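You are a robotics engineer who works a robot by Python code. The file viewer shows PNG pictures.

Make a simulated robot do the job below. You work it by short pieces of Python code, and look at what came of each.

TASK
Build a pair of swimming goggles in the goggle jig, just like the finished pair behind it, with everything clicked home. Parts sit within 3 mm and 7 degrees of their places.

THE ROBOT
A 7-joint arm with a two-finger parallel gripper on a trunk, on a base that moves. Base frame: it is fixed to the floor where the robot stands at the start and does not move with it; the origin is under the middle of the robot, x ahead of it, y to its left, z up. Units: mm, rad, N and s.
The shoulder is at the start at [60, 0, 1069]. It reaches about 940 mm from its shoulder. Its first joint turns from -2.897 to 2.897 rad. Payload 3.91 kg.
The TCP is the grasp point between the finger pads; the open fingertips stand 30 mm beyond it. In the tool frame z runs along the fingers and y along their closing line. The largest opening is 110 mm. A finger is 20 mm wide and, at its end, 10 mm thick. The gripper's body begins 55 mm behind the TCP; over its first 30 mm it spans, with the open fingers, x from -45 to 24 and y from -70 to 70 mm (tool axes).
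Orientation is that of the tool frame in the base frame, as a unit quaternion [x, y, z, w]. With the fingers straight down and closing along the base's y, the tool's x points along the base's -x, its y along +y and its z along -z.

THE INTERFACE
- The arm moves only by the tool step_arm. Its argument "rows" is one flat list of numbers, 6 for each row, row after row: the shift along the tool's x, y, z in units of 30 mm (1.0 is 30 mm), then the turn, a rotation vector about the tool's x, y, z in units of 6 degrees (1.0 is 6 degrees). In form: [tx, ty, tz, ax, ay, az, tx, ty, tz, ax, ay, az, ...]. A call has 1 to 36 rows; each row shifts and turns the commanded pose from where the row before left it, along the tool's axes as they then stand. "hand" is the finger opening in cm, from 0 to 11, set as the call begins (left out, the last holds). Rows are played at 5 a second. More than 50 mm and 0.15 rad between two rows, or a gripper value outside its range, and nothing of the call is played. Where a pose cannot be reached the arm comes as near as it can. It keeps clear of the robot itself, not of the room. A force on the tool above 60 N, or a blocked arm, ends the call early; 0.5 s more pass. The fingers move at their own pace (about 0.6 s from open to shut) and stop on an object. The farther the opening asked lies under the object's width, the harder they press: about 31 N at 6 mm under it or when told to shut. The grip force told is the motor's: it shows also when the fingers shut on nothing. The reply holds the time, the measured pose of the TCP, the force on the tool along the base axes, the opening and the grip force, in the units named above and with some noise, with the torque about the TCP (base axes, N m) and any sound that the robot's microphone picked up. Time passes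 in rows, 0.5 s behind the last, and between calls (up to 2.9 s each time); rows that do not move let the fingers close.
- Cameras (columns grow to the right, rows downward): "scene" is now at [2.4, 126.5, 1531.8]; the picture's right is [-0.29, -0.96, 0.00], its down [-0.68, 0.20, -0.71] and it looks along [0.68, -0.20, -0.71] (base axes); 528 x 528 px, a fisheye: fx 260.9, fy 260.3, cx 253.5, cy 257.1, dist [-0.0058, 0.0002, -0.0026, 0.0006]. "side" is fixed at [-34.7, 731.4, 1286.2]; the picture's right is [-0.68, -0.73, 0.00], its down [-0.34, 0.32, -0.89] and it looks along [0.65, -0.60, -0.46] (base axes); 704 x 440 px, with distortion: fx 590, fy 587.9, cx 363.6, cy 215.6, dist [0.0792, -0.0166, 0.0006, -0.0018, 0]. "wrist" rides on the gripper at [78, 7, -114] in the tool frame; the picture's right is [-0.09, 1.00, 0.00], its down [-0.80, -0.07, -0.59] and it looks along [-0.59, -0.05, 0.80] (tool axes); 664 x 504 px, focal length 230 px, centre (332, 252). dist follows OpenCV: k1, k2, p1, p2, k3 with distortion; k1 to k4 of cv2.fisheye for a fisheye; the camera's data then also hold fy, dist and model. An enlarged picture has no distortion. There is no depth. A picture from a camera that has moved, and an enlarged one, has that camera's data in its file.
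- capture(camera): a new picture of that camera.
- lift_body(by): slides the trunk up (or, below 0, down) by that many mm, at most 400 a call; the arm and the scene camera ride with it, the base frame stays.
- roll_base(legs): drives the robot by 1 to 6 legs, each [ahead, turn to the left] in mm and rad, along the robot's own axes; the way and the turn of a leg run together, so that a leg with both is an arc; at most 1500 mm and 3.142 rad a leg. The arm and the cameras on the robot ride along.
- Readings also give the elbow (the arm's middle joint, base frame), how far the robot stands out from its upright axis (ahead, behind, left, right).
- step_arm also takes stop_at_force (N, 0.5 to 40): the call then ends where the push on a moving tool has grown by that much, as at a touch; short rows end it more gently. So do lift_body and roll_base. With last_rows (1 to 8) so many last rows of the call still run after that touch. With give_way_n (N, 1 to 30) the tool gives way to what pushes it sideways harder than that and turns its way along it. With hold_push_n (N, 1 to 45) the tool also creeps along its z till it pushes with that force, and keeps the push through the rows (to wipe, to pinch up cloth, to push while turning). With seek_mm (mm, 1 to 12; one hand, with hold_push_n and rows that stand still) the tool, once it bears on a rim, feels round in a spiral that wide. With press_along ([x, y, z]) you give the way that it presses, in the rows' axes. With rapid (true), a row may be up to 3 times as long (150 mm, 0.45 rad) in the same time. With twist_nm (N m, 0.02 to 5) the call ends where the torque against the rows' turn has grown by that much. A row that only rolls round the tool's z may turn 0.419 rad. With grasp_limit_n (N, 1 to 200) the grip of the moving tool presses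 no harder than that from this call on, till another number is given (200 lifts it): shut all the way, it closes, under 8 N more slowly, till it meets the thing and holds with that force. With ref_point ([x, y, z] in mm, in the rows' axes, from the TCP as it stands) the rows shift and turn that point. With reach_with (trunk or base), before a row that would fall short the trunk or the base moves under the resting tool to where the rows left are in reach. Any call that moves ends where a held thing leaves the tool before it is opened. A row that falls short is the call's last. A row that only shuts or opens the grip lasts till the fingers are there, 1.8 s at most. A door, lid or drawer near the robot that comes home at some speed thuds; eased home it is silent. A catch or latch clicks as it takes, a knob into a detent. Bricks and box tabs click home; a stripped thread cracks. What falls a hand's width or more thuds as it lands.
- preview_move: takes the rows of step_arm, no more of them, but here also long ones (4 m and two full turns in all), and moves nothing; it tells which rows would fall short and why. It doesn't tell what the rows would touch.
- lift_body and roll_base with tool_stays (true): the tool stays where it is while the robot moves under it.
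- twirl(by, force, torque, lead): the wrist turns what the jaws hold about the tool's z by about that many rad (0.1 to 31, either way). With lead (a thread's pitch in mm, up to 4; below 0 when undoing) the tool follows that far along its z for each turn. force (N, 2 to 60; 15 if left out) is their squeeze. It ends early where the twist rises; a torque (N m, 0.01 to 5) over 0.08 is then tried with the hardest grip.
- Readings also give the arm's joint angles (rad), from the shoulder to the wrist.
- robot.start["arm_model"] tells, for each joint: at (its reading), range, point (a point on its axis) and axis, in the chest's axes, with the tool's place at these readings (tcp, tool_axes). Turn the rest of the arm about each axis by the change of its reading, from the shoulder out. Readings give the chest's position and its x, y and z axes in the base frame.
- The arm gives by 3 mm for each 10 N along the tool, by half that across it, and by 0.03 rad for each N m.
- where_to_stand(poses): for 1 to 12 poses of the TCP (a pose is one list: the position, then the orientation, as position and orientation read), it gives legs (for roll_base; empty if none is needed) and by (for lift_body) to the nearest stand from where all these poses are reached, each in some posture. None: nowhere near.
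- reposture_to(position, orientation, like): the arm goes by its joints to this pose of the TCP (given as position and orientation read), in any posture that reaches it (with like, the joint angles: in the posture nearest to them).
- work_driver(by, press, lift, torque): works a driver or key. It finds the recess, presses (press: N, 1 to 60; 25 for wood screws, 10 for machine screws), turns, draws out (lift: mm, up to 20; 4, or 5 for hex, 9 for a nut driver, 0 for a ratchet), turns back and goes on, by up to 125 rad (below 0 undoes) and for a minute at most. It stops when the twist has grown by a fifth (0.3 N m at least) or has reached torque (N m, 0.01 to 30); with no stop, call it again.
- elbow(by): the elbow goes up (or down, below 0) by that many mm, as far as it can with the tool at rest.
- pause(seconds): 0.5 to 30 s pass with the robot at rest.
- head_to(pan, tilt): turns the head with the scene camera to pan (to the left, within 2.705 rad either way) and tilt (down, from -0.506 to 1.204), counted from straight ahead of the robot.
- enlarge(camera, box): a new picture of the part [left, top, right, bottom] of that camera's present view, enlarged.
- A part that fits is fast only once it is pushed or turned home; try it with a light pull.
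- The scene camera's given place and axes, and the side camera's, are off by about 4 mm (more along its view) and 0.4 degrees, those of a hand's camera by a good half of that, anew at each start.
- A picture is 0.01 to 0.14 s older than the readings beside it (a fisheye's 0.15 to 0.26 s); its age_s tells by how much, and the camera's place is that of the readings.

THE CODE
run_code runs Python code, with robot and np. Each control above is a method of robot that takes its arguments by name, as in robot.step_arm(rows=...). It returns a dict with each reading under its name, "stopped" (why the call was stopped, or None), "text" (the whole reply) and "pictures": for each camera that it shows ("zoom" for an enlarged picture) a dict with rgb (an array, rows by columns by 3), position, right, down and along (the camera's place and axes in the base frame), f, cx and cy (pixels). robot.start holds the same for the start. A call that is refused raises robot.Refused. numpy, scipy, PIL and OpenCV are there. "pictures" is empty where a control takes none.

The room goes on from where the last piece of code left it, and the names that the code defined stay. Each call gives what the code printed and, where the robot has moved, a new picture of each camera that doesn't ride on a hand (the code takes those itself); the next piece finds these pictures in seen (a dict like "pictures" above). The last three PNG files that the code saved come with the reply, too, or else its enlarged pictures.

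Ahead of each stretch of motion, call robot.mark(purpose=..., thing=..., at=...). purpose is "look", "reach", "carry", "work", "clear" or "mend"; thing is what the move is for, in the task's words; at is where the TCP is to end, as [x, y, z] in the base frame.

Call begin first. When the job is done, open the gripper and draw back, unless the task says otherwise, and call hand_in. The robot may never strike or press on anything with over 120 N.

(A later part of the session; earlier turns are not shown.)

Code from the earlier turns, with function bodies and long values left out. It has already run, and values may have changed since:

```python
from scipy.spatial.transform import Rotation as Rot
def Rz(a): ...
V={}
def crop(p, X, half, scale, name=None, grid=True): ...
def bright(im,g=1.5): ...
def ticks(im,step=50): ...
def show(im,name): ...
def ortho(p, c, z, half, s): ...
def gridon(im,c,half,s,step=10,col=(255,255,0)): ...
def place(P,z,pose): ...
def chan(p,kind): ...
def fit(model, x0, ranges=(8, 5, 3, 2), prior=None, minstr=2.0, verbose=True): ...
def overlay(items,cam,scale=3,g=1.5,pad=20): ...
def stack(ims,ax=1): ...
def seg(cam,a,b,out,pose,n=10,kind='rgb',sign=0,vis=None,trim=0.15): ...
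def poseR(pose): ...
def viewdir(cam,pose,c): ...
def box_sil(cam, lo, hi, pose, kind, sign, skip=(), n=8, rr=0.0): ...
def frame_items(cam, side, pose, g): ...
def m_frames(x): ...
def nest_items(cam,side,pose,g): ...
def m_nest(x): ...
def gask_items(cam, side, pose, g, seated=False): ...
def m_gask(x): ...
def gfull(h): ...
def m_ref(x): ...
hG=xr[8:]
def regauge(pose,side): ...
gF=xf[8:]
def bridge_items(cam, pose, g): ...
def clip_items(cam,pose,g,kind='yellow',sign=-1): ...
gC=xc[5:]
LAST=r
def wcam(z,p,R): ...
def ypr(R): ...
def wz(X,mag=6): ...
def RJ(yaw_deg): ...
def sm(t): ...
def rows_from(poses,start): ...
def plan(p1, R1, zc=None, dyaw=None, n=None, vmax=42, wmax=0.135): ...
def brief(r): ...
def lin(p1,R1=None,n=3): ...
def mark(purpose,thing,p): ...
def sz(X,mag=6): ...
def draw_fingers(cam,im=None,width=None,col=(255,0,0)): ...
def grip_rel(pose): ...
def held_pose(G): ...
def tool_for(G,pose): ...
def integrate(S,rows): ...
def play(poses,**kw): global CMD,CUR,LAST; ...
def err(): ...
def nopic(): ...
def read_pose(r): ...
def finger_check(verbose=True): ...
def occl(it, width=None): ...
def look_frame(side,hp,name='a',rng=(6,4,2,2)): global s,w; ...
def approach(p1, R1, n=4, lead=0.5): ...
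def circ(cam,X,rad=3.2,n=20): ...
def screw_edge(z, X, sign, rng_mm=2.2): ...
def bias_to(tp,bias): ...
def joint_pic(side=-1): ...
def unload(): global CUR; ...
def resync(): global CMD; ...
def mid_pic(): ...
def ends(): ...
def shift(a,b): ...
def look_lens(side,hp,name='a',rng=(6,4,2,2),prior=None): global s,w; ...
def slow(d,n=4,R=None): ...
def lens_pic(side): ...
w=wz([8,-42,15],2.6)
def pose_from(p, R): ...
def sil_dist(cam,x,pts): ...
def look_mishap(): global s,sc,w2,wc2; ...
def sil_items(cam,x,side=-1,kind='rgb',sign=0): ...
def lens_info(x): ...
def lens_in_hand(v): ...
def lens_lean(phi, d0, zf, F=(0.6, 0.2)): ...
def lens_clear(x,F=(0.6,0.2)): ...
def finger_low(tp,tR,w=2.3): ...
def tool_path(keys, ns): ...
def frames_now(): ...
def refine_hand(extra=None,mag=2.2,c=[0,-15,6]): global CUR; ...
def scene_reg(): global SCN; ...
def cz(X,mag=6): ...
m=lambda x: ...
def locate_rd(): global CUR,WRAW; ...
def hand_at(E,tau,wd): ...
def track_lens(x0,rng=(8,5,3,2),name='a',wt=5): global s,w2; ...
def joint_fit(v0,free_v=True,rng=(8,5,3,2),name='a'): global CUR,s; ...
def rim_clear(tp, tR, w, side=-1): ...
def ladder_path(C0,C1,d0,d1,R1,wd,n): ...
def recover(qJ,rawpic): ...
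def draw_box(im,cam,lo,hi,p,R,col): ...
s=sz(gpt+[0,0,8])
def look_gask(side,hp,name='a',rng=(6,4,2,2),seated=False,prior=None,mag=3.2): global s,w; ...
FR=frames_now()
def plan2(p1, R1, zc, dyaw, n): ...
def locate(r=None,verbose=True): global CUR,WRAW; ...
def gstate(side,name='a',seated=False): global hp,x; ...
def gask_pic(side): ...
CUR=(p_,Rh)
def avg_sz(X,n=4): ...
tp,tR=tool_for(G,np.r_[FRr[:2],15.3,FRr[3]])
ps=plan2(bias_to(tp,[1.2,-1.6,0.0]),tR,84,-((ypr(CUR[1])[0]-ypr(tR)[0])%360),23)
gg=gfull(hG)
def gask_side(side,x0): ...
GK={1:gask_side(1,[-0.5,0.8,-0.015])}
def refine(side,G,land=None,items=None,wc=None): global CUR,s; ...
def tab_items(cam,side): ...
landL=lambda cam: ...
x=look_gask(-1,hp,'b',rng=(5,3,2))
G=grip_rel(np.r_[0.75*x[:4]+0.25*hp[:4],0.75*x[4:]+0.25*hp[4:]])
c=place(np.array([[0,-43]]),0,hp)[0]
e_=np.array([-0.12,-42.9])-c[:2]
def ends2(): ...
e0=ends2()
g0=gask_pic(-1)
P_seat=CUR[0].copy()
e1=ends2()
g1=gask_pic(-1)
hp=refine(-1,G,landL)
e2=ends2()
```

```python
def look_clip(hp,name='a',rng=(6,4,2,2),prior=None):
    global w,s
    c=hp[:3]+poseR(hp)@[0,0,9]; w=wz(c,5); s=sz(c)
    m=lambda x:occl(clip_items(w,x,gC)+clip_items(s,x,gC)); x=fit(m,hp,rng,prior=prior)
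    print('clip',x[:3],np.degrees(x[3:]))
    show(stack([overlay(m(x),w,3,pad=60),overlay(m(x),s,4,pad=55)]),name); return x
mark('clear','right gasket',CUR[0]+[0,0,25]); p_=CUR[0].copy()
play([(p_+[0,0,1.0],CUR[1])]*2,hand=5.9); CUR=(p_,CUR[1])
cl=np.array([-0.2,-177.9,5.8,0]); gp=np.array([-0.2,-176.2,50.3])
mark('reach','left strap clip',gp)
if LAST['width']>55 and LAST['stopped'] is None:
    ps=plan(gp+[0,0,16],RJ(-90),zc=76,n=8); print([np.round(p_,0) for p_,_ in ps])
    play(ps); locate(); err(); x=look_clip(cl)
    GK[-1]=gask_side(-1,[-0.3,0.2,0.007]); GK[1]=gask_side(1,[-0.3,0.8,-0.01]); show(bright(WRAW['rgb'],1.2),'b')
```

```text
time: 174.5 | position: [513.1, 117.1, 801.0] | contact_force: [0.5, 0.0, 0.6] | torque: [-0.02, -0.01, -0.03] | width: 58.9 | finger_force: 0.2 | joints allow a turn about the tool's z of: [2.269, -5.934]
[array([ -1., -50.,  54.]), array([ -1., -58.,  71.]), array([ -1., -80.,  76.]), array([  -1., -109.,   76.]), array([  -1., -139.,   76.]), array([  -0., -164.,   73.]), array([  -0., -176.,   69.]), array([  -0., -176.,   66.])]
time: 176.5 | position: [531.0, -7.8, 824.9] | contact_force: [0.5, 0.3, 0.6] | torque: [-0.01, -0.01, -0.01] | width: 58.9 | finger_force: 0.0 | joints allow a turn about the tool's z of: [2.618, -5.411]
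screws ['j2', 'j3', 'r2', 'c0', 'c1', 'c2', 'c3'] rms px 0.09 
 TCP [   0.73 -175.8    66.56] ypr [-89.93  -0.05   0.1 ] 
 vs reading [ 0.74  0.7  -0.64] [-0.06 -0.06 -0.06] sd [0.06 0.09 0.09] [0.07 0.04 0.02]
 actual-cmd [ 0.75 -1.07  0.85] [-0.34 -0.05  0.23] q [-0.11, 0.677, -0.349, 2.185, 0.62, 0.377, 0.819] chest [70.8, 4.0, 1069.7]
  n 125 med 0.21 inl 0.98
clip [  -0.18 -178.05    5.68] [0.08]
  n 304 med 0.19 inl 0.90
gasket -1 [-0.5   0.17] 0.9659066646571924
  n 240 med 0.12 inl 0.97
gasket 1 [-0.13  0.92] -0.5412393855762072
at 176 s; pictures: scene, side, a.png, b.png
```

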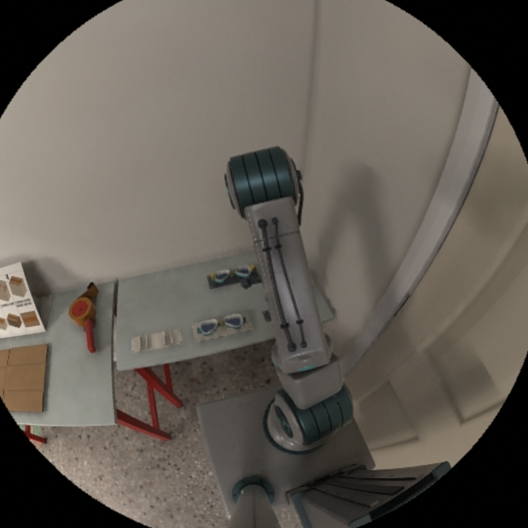

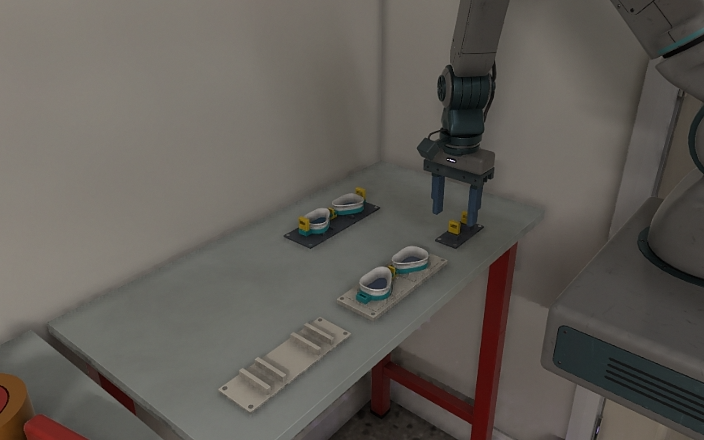

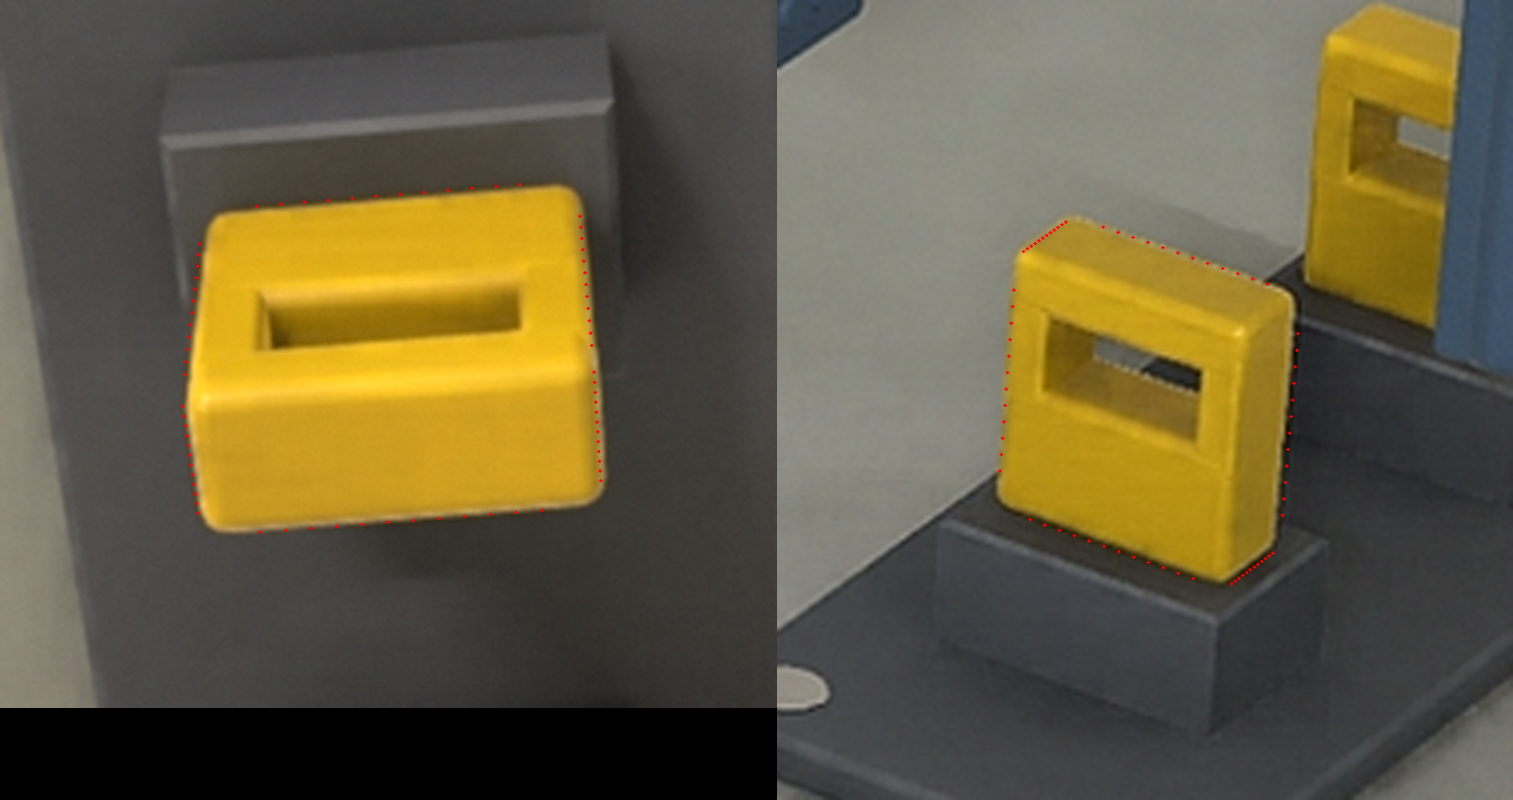

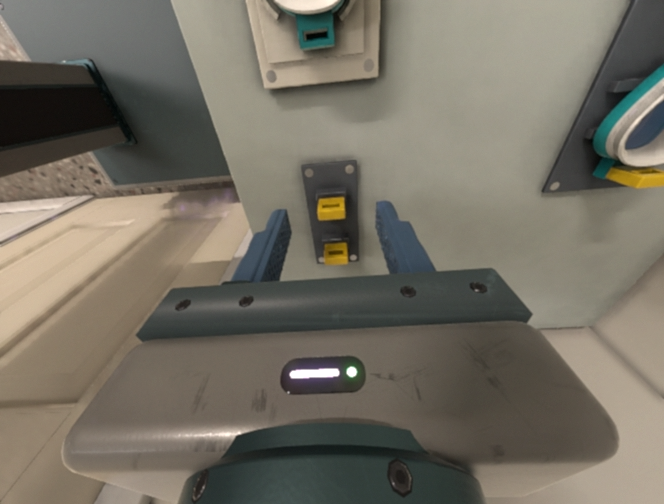

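```python
def tab_big(cam,side,pose):
    ya,yb=sorted([84.4*side,75*side]); return box_sil(cam,[-9.45,ya,0],[9.45,yb,9],pose,'rgb',0,skip=[(1,0 if side>0 else 1)],rr=0.5)
def slot_view(cam,c,z=11.0): return gridon(bright(ortho(cam,c,z,(14,10),25),1.7),c,(14,10),25)
wr=wz([0,-79.4,8],6); sr=sz([0,-79.4,8])
def tabpose(x,side): return np.r_[x[:2]-(Rz(x[2])@[0,79.4*side,0])[:2],2.25,x[2]]
xt=fit(lambda x:tab_big(wr,-1,tabpose(x,-1)),[0.3,-79.3,0.01],(5,3,2)); print('right slot (wrist)',xt[:2],np.degrees(xt[2])); SLOT={-1:xt}
show(stack([slot_view(wr,[0,-80]),slot_view(sr,[0,-80])]),'b')
cl=x; gp=np.array([cl[0],cl[1]+1.8,50.2]); mark('reach','left strap clip',gp)
play(approach(gp,RJ(-90),4,0.6),hand=3.4); locate(); err()
if abs(CUR[0][0]-gp[0])<0.9 and abs(CUR[0][2]-gp[2])<1.5:
    play([CUR]*2,hand=1.2); locate(); x=look_clip(np.r_[cl,0,0],prior=lambda x:x[3:]*20)
```

```text
n 26 med 0.51 inl 0.54
right slot (wrist) [  0.44 -79.64] 0.009099534167995188
time: 177.5 | position: [530.0, -8.7, 806.8] | contact_force: [-0.7, -0.3, -0.2] | torque: [0.03, 0.01, -0.03] | width: 34.2 | finger_force: 0.1 | joints allow a turn about the tool's z of: [2.793, -5.411]
screws ['j2', 'j3', 'r2', 'c0', 'c1'] rms px 0.06 
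 TCP [  -0.49 -176.03   50.23] ypr [-89.98  -0.05   0.08] 
 vs reading [0.63 1.23 1.13] [ 0.03 -0.01 -0.1 ] sd [0.06 0.1  0.13] [0.1  0.05 0.02]
 actual-cmd [ 0.37 -0.86  0.89] [-0.31 -0.1   0.31] q [-0.077, 0.712, -0.311, 2.182, 0.644, 0.337, 0.794] chest [70.8, 3.9, 1069.7]
time: 178.3 | position: [530.0, -8.6, 806.9] | contact_force: [0.5, 0.4, 0.6] | mean force: [-0.07, -0.01, 0.4] | torque: [0.03, 0.0, -0.01] | width: 18.8 | finger_force: 31.2 | joints allow a turn about the tool's z of: [2.793, -5.411]
screws ['j2', 'j3', 'r2', 'c0', 'c1'] rms px 0.06 
 TCP [  -0.41 -175.98   50.27] ypr [-89.97  -0.06   0.05] 
 vs reading [0.7  1.18 1.07] [ 0.02 -0.03 -0.1 ] sd [0.06 0.1  0.13] [0.1  0.05 0.02]
  n 63 med 0.10 inl 0.98
clip [  -0.78 -178.04    5.84] [ 0.01 -1.49  0.31]
at 178 s; pictures: scene, side, b.png, a.png
```

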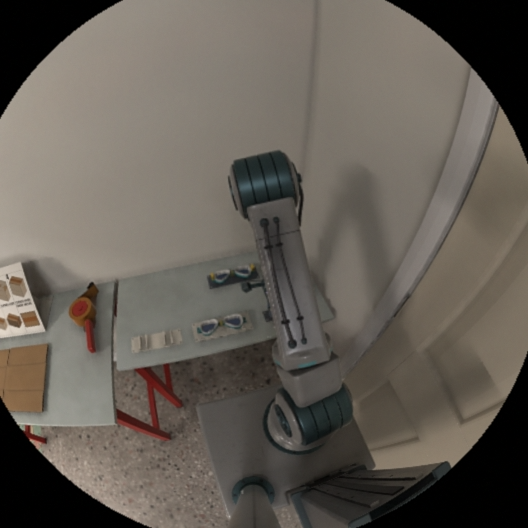

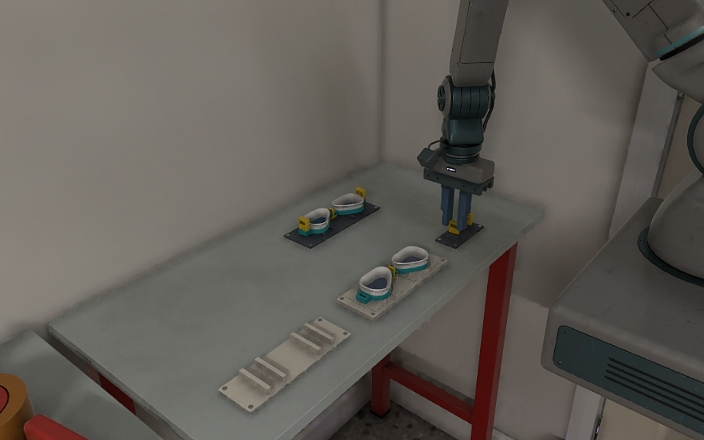

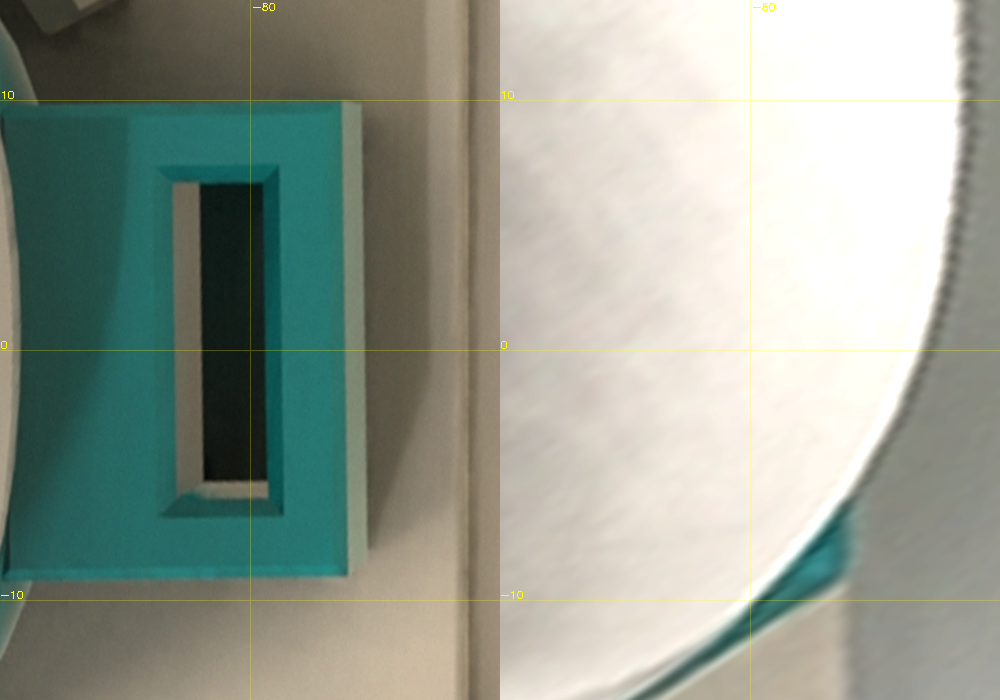

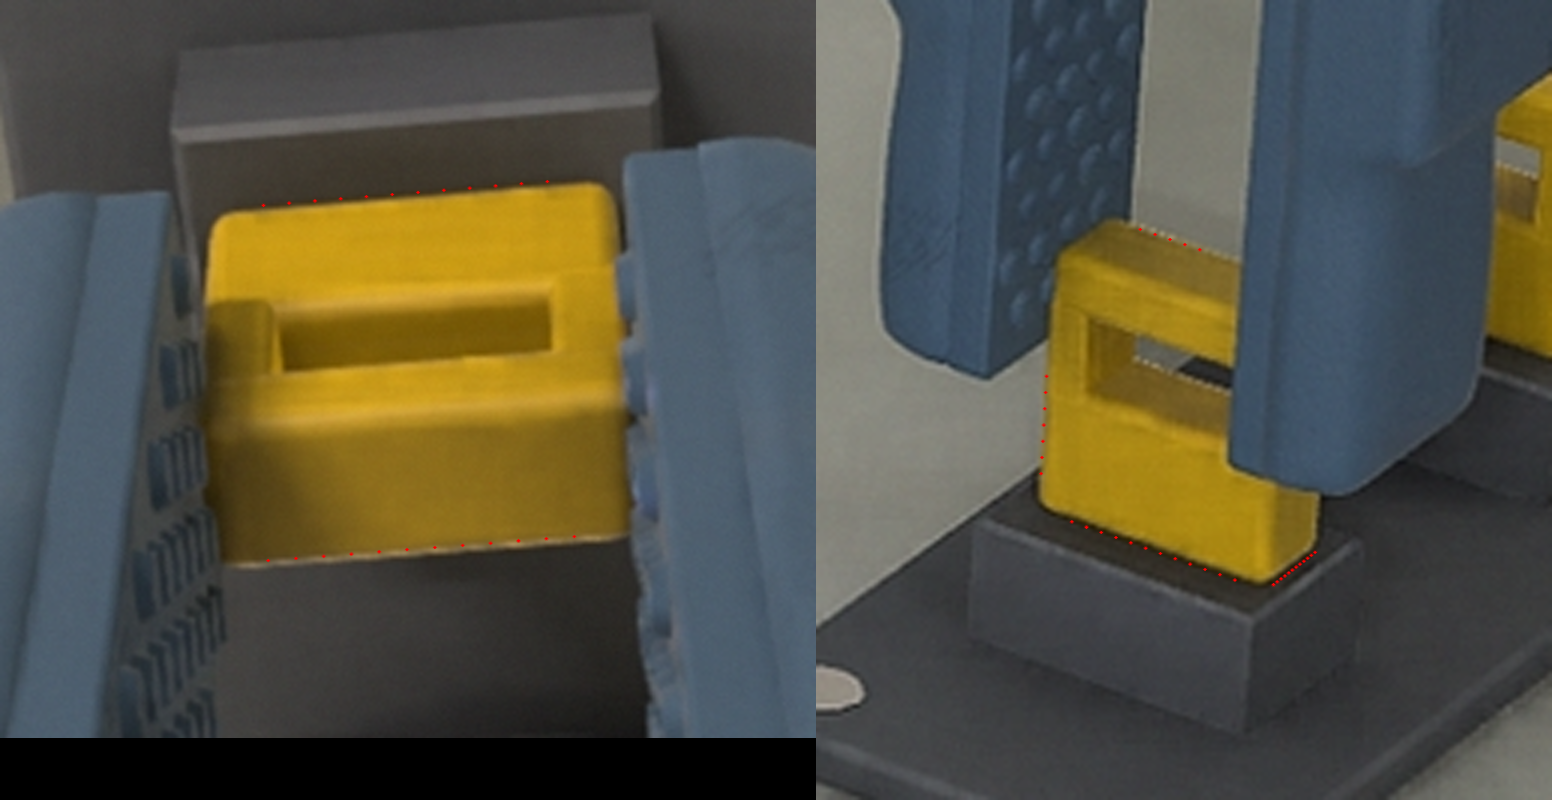

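```python
SLOT[-1]=np.array([0.4,-79.0,np.radians(0.7)]); SLOT[1]=np.array([0.62,80.2,np.radians(-0.7)])
G=grip_rel(np.r_[CUR[0][0]-0.15,x[1],5.8,0,x[4]*0.7,0])
def carry_up(p1,R1,zc,n):
    p0,Ra=CUR; rv=Rot.from_matrix(R1@Ra.T).as_rotvec(); out=[]
    for i in range(1,n+1):
        s_=sm((i-3)/(n-4.3)); p=p0+(p1-p0)*s_; p[2]=p0[2]+(zc-p0[2])*sm(i/5.5)+(p1[2]-zc)*sm((i-(n-4))/4); out.append((p,Rot.from_rotvec(rv*s_).as_matrix()@Ra))
    return out
tp,tR=tool_for(G,np.r_[SLOT[1][:2],23.5,SLOT[1][2]]); print(tp,ypr(tR))
mark('carry','left strap clip',tp-[0,0,12.7])
ps=carry_up(bias_to(tp,[0.4,-0.9,0.3]),tR,92,15); print([np.round(p_,0) for p_,_ in ps])
play(ps); locate(); err(); hp=held_pose(G); print('clip by grip',hp[:3],np.degrees(hp[3:])); x=look_clip(hp,prior=lambda x:(x[3:]-hp[3:])*20)
show(stack([bright(wz([0,80,15],6)['rgb'],1.3),bright(crop(sz([0,80,18]),[0,80,18],(70,70),5)['rgb'])]),'b')
```

```text
[ 0.79 81.45 68.  ] [-90.67   0.99   0.04]
[array([  -0., -176.,   54.]), array([  -0., -176.,   63.]), array([  -0., -176.,   74.]), array([  -0., -170.,   84.]), array([  -0., -152.,   91.]), array([  -0., -127.,   92.]), array([ -0., -95.,  92.]), array([  0., -60.,  92.]), array([  0., -24.,  92.]), array([ 0., 10., 92.]), array([ 1., 41., 92.]), array([ 1., 64., 88.]), array([ 1., 78., 80.]), array([ 1., 82., 72.]), array([ 1., 82., 69.])]
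time: 181.6 | position: [496.1, 246.6, 826.6] | contact_force: [0.8, -0.3, 0.1] | torque: [-0.01, 0.03, 0.0] | width: 18.8 | finger_force: 31.0 | joints allow a turn about the tool's z of: [2.094, -6.109]
screws ['j0', 'j1', 'r0', 'r1', 'l2', 'l3'] rms px 0.17 
 TCP [ 0.12 80.49 68.79] ypr [-90.58   1.15  -0.32] 
 vs reading [-0.33  0.21 -0.11] [-0.04  0.01  0.03] sd [0.08 0.12 0.15] [0.1  0.05 0.01]
 actual-cmd [ 1.23 -1.83  0.61] [-0.22  0.06 -0.08] q [-0.749, 0.716, -0.391, 2.089, 0.66, 0.447, 1.421] chest [70.7, 4.2, 1069.7]
clip by grip [ 0.24 79.37 24.28] [-0.61  0.17 -0.36]
  n 60 med 0.17 inl 0.83
clip [-0.59 79.14 25.28] [-1.84 -2.49  2.33]
at 182 s; pictures: scene, side, a.png, b.png
```

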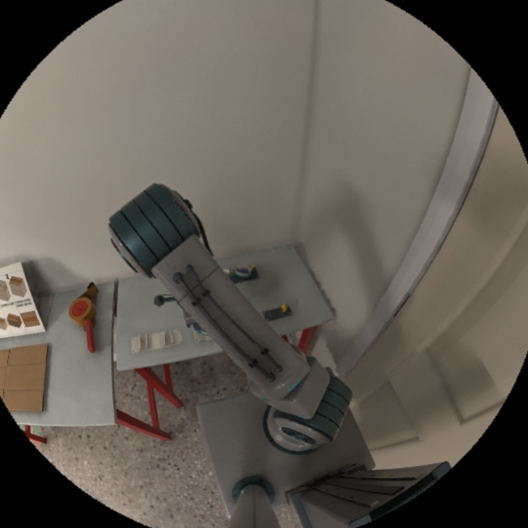

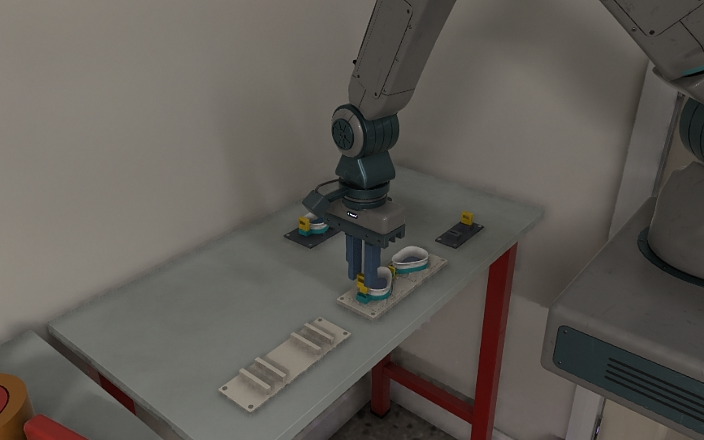

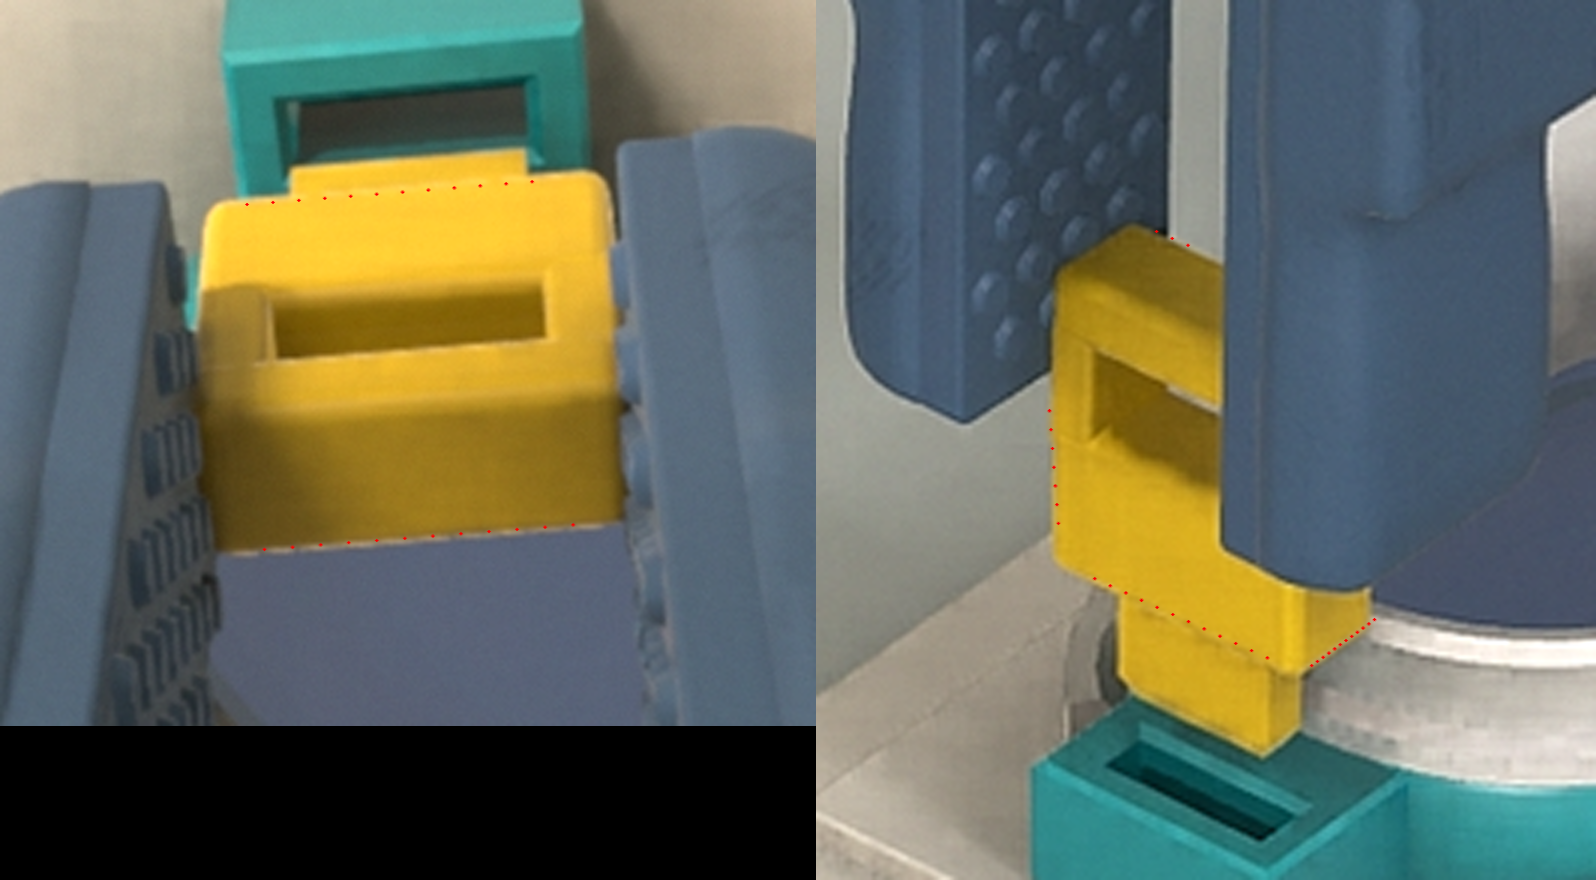

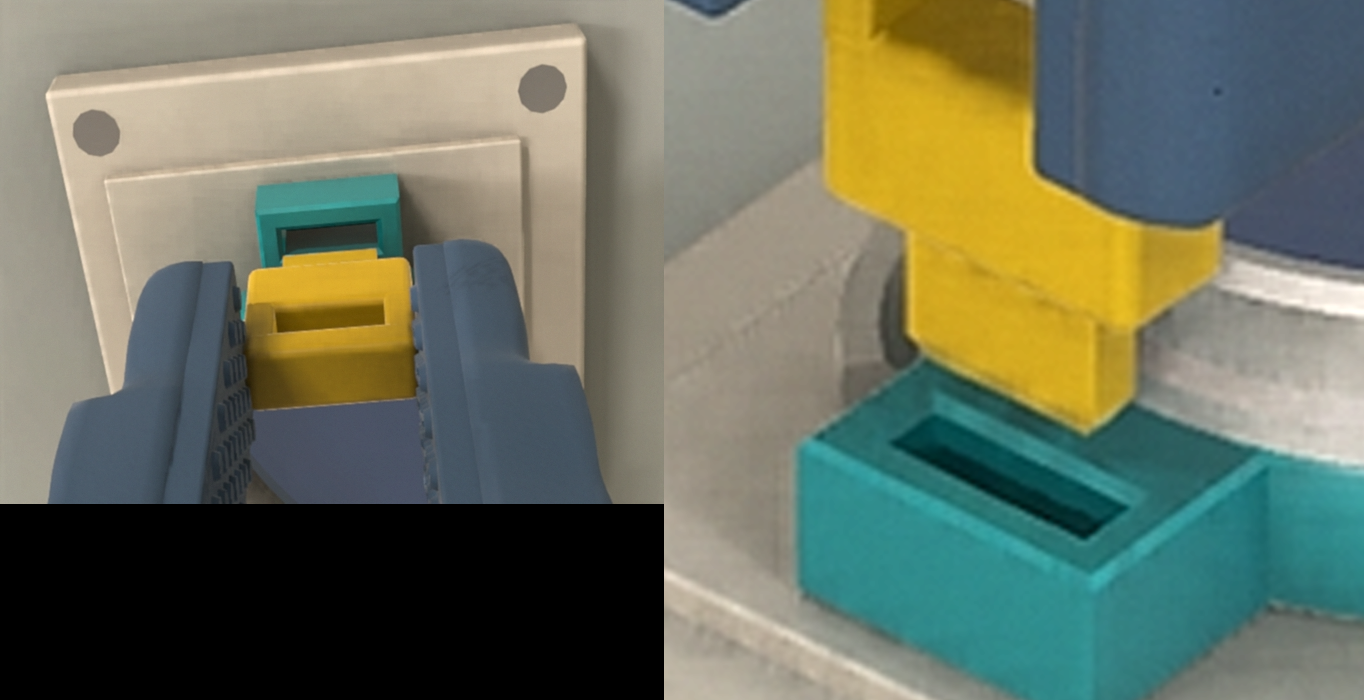

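```python
wr=wz([0,80,13],6); sr=avg_sz([0,80,16],2)
show(stack([slot_view(wr,[0,80]),slot_view(sr,[0,80])]),'b')
def tongue_pic(hp,cams):
    ims=[]
    for cam in cams:
        c=hp[:3]-[0,0,4]; k=cam['f']/np.linalg.norm(cam['position']-c); q=crop(cam,c,(15*k,15*k),24/k); im=bright(q['rgb'],1.4)
        draw_box(im,q,[-6,-1.5,-7.2],[6,1.5,0.25],hp[:3],poseR(hp),(255,0,0)); draw_box(im,q,[-10,-4,0.25],[10,4,21.75],hp[:3],poseR(hp),(0,0,255)); ims.append(im)
    return stack(ims)
show(tongue_pic(hp,(wr,sr)),'a')
```

```text
at 182 s; pictures: b.png, a.png
```

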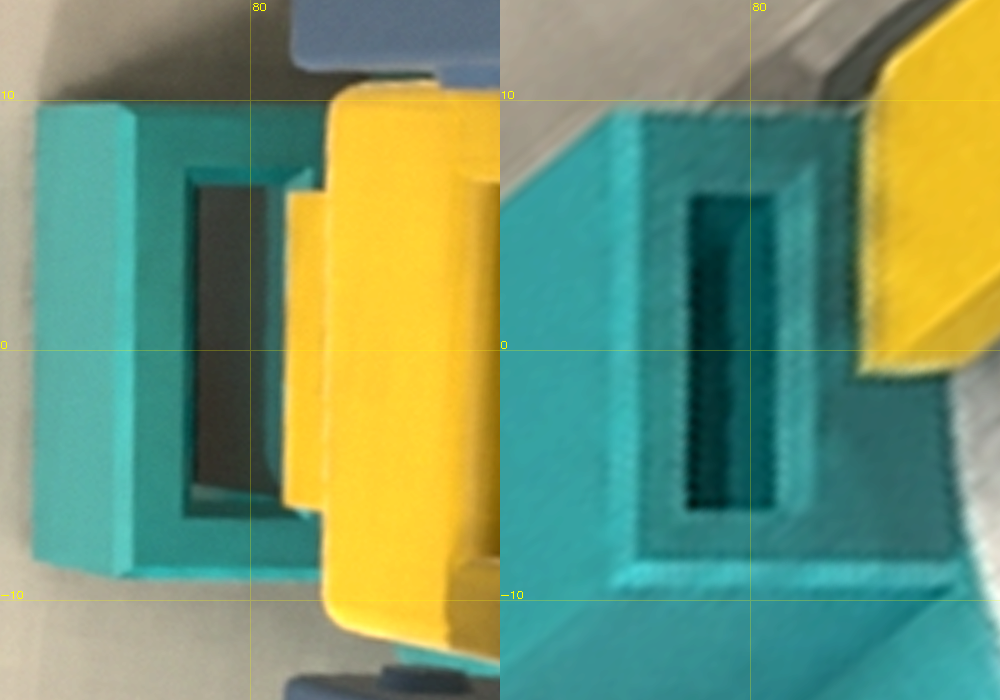

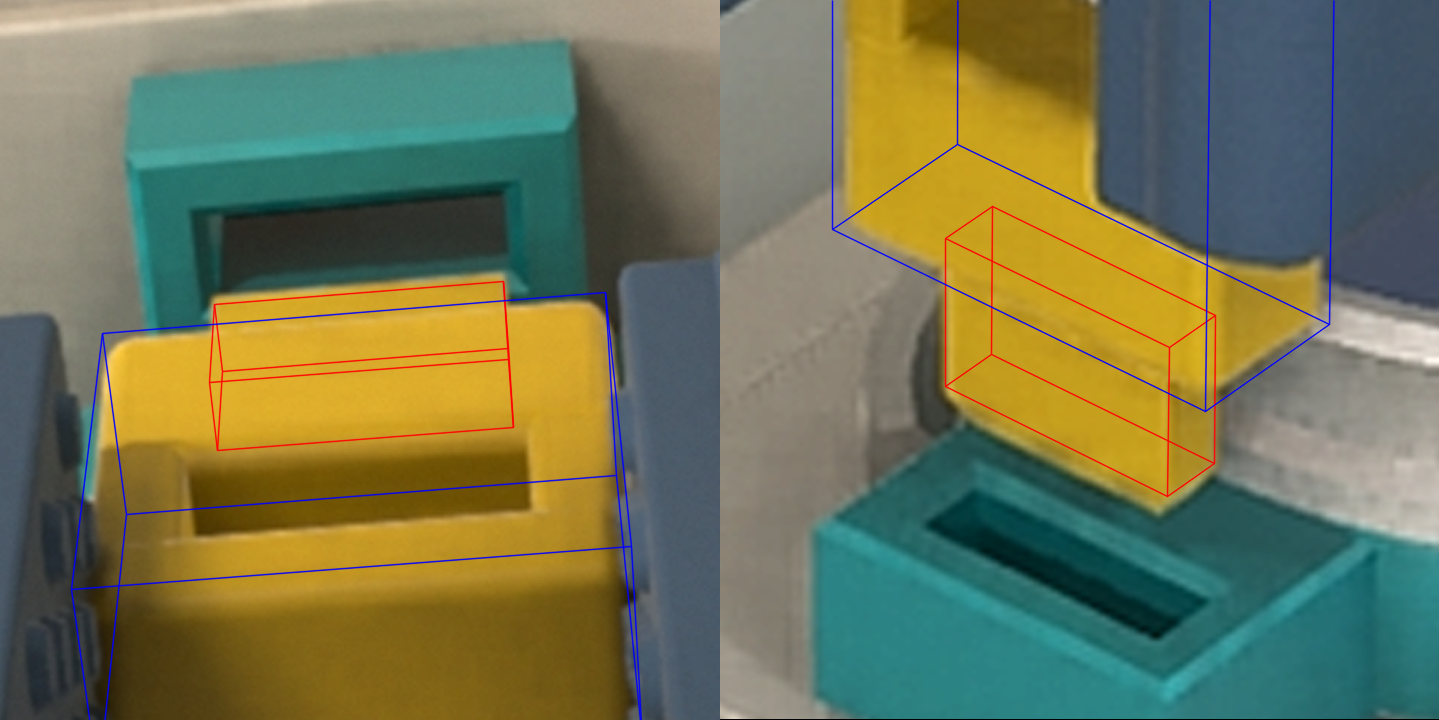

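```python
SLOT[1]=np.array([0.3,80.05,np.radians(-0.55)])
r=play(approach(CUR[0]+[0.1,0.6,-6.8],CUR[1],3,0.5)); locate(); err(); hp=held_pose(G); print('clip by grip',hp[:3],np.degrees(hp[3:]))
def clip_pic(side): c=[0,80*side,18]; return stack([bright(crop(wz(c,6),c,(130,140),2.5)['rgb'],1.3),bright(crop(sz(c),c,(70,70),5)['rgb'])])
show(clip_pic(1),'a'); e_=SLOT[1][:2]-hp[:2]
if abs(r['contact_force'][2])<3 and np.linalg.norm(e_)<1.0:
    mark('work','left strap clip',CUR[0]+[0,0,10.8-hp[2]])
    r=play(approach(CUR[0]+np.r_[0.6*e_,10.8-hp[2]-2.5],CUR[1],4,0.5)); locate(); err(); hp=held_pose(G); print('clip by grip',hp[:3],np.degrees(hp[3:])); show(clip_pic(1),'b')
```

```text
time: 182.6 | position: [495.6, 246.6, 818.5] | contact_force: [-0.7, -0.5, -0.3] | torque: [-0.04, 0.02, 0.02] | width: 18.8 | finger_force: 31.0 | joints allow a turn about the tool's z of: [2.094, -6.109]
screws ['j0', 'j1', 'r0', 'r1', 'l2', 'l3'] rms px 0.17 
 TCP [ 0.38 81.48 61.03] ypr [-90.54   1.16  -0.37] 
 vs reading [0.43 1.13 0.23] [-0.04 -0.04 -0.02] sd [0.07 0.11 0.14] [0.09 0.05 0.01]
 actual-cmd [ 1.41 -1.43 -0.35] [-0.19  0.06 -0.13] q [-0.737, 0.733, -0.375, 2.086, 0.672, 0.429, 1.41] chest [70.7, 4.2, 1069.7]
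clip by grip [ 0.54 80.36 16.53] [-0.57  0.17 -0.41]
time: 183.7 | position: [495.3, 247.6, 813.1] | contact_force: [-0.3, -0.3, 9.2] | torque: [-0.11, 0.02, -0.01] | width: 18.8 | finger_force: 30.9 | joints allow a turn about the tool's z of: [2.094, -6.109] | heard: snap
screws ['j0', 'j1', 'r0', 'l2', 'l3'] rms px 0.16 
 TCP [ 0.23 81.55 55.89] ypr [-90.56   0.96  -0.35] 
 vs reading [0.43 0.17 0.49] [ 0.02  0.05 -0.04] sd [0.07 0.11 0.15] [0.1  0.05 0.01]
 actual-cmd [ 1.42 -1.17  2.74] [-0.2  -0.13 -0.11] q [-0.731, 0.745, -0.368, 2.082, 0.679, 0.421, 1.407] chest [70.2, 3.9, 1069.9]
clip by grip [ 0.37 80.28 11.39] [-0.59 -0.02 -0.39]
at 184 s; pictures: scene, side, a.png, b.png
```

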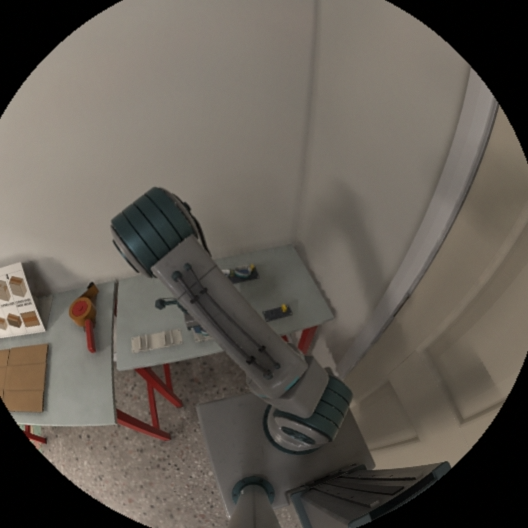

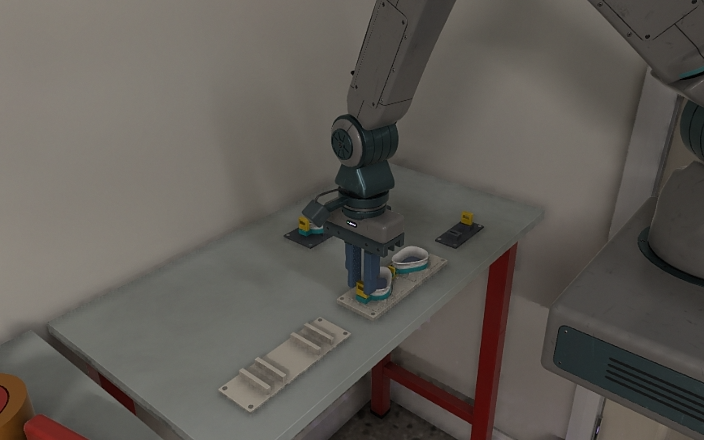

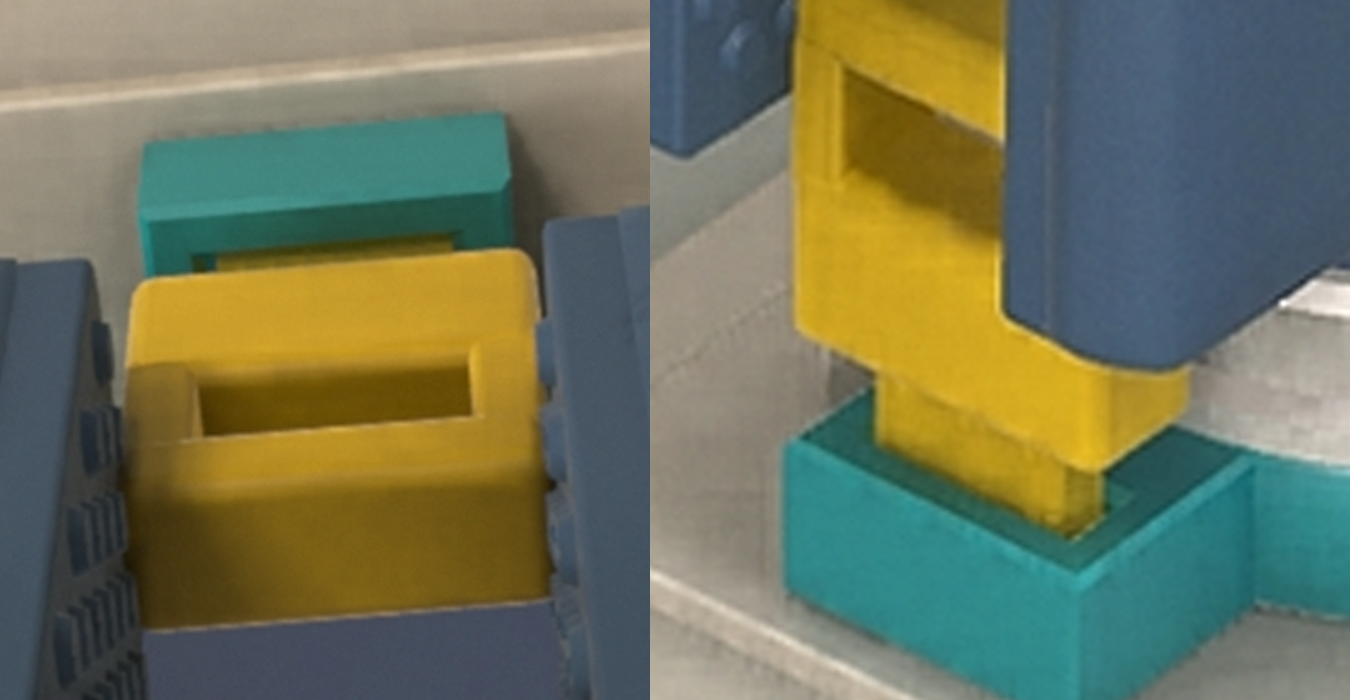

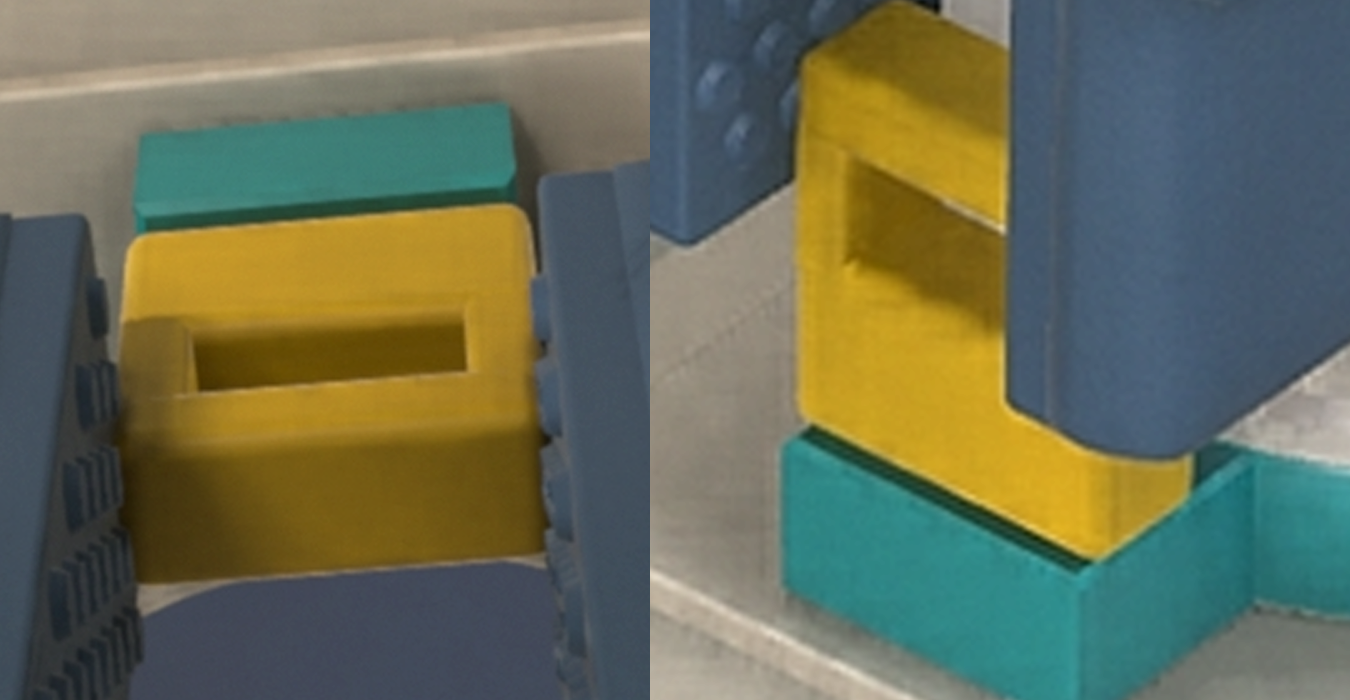

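```python
def cmp_side(c1,c2,half=18):
    ims=[]
    for c in (np.array(c1,float),np.array(c2,float)):
        cam=avg_sz(c,3); k=cam['f']/np.linalg.norm(cam['position']-c); ims.append(ticks(bright(crop(cam,c,(half*k,half*k),20/k)['rgb'],1.6)))
    return ims
ims=cmp_side([0,80,16],[210,-10.6,16]); cam=V['side_refL']; c=np.array([210,-10.6,16]); k=cam['f']/np.linalg.norm(cam['position']-c); ims[1]=ticks(bright(crop(cam,c,(18*k,18*k),20/k)['rgb'],1.6))
show(stack(ims),'b')
x=look_clip(hp,prior=lambda x:(x[3:]-hp[3:])*200)
m=lambda x:clip_items(V['w_refclip'],x,gC)+clip_items(V['side_refL'],x,gC); xr=fit(m,[210,-10.6,11,0]); print('ref clip',xr)
m=lambda x:tab_big(V['w_refclip'],1,x)+tab_big(V['side_refL'],1,x); xq=fit(m,[210,-90,2.5,0],(4,3,2),prior=lambda x:x[3:]*1000); print('ref tab',xq)
m=lambda x:tab_big(w,1,x)+tab_big(s,1,x); xq=fit(m,[-0.3,0.9,2.25,-0.01],(4,3,2),prior=lambda x:(x[3:]+0.01)*1000); print('my tab',xq)
```

```text
n 53 med 0.08 inl 0.98
clip [ 0.68 80.2  11.23] [-0.57 -0.19 -0.38]
  n 118 med 0.44 inl 0.80
ref clip [210.1  -10.64  11.11  -0.  ]
  n 43 med 0.06 inl 0.81
ref tab [209.82 -89.77   1.96  -0.  ]
  n 47 med 0.24 inl 0.74
my tab [-0.23  0.9   1.86 -0.01]
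at 184 s; pictures: b.png, a.png
```

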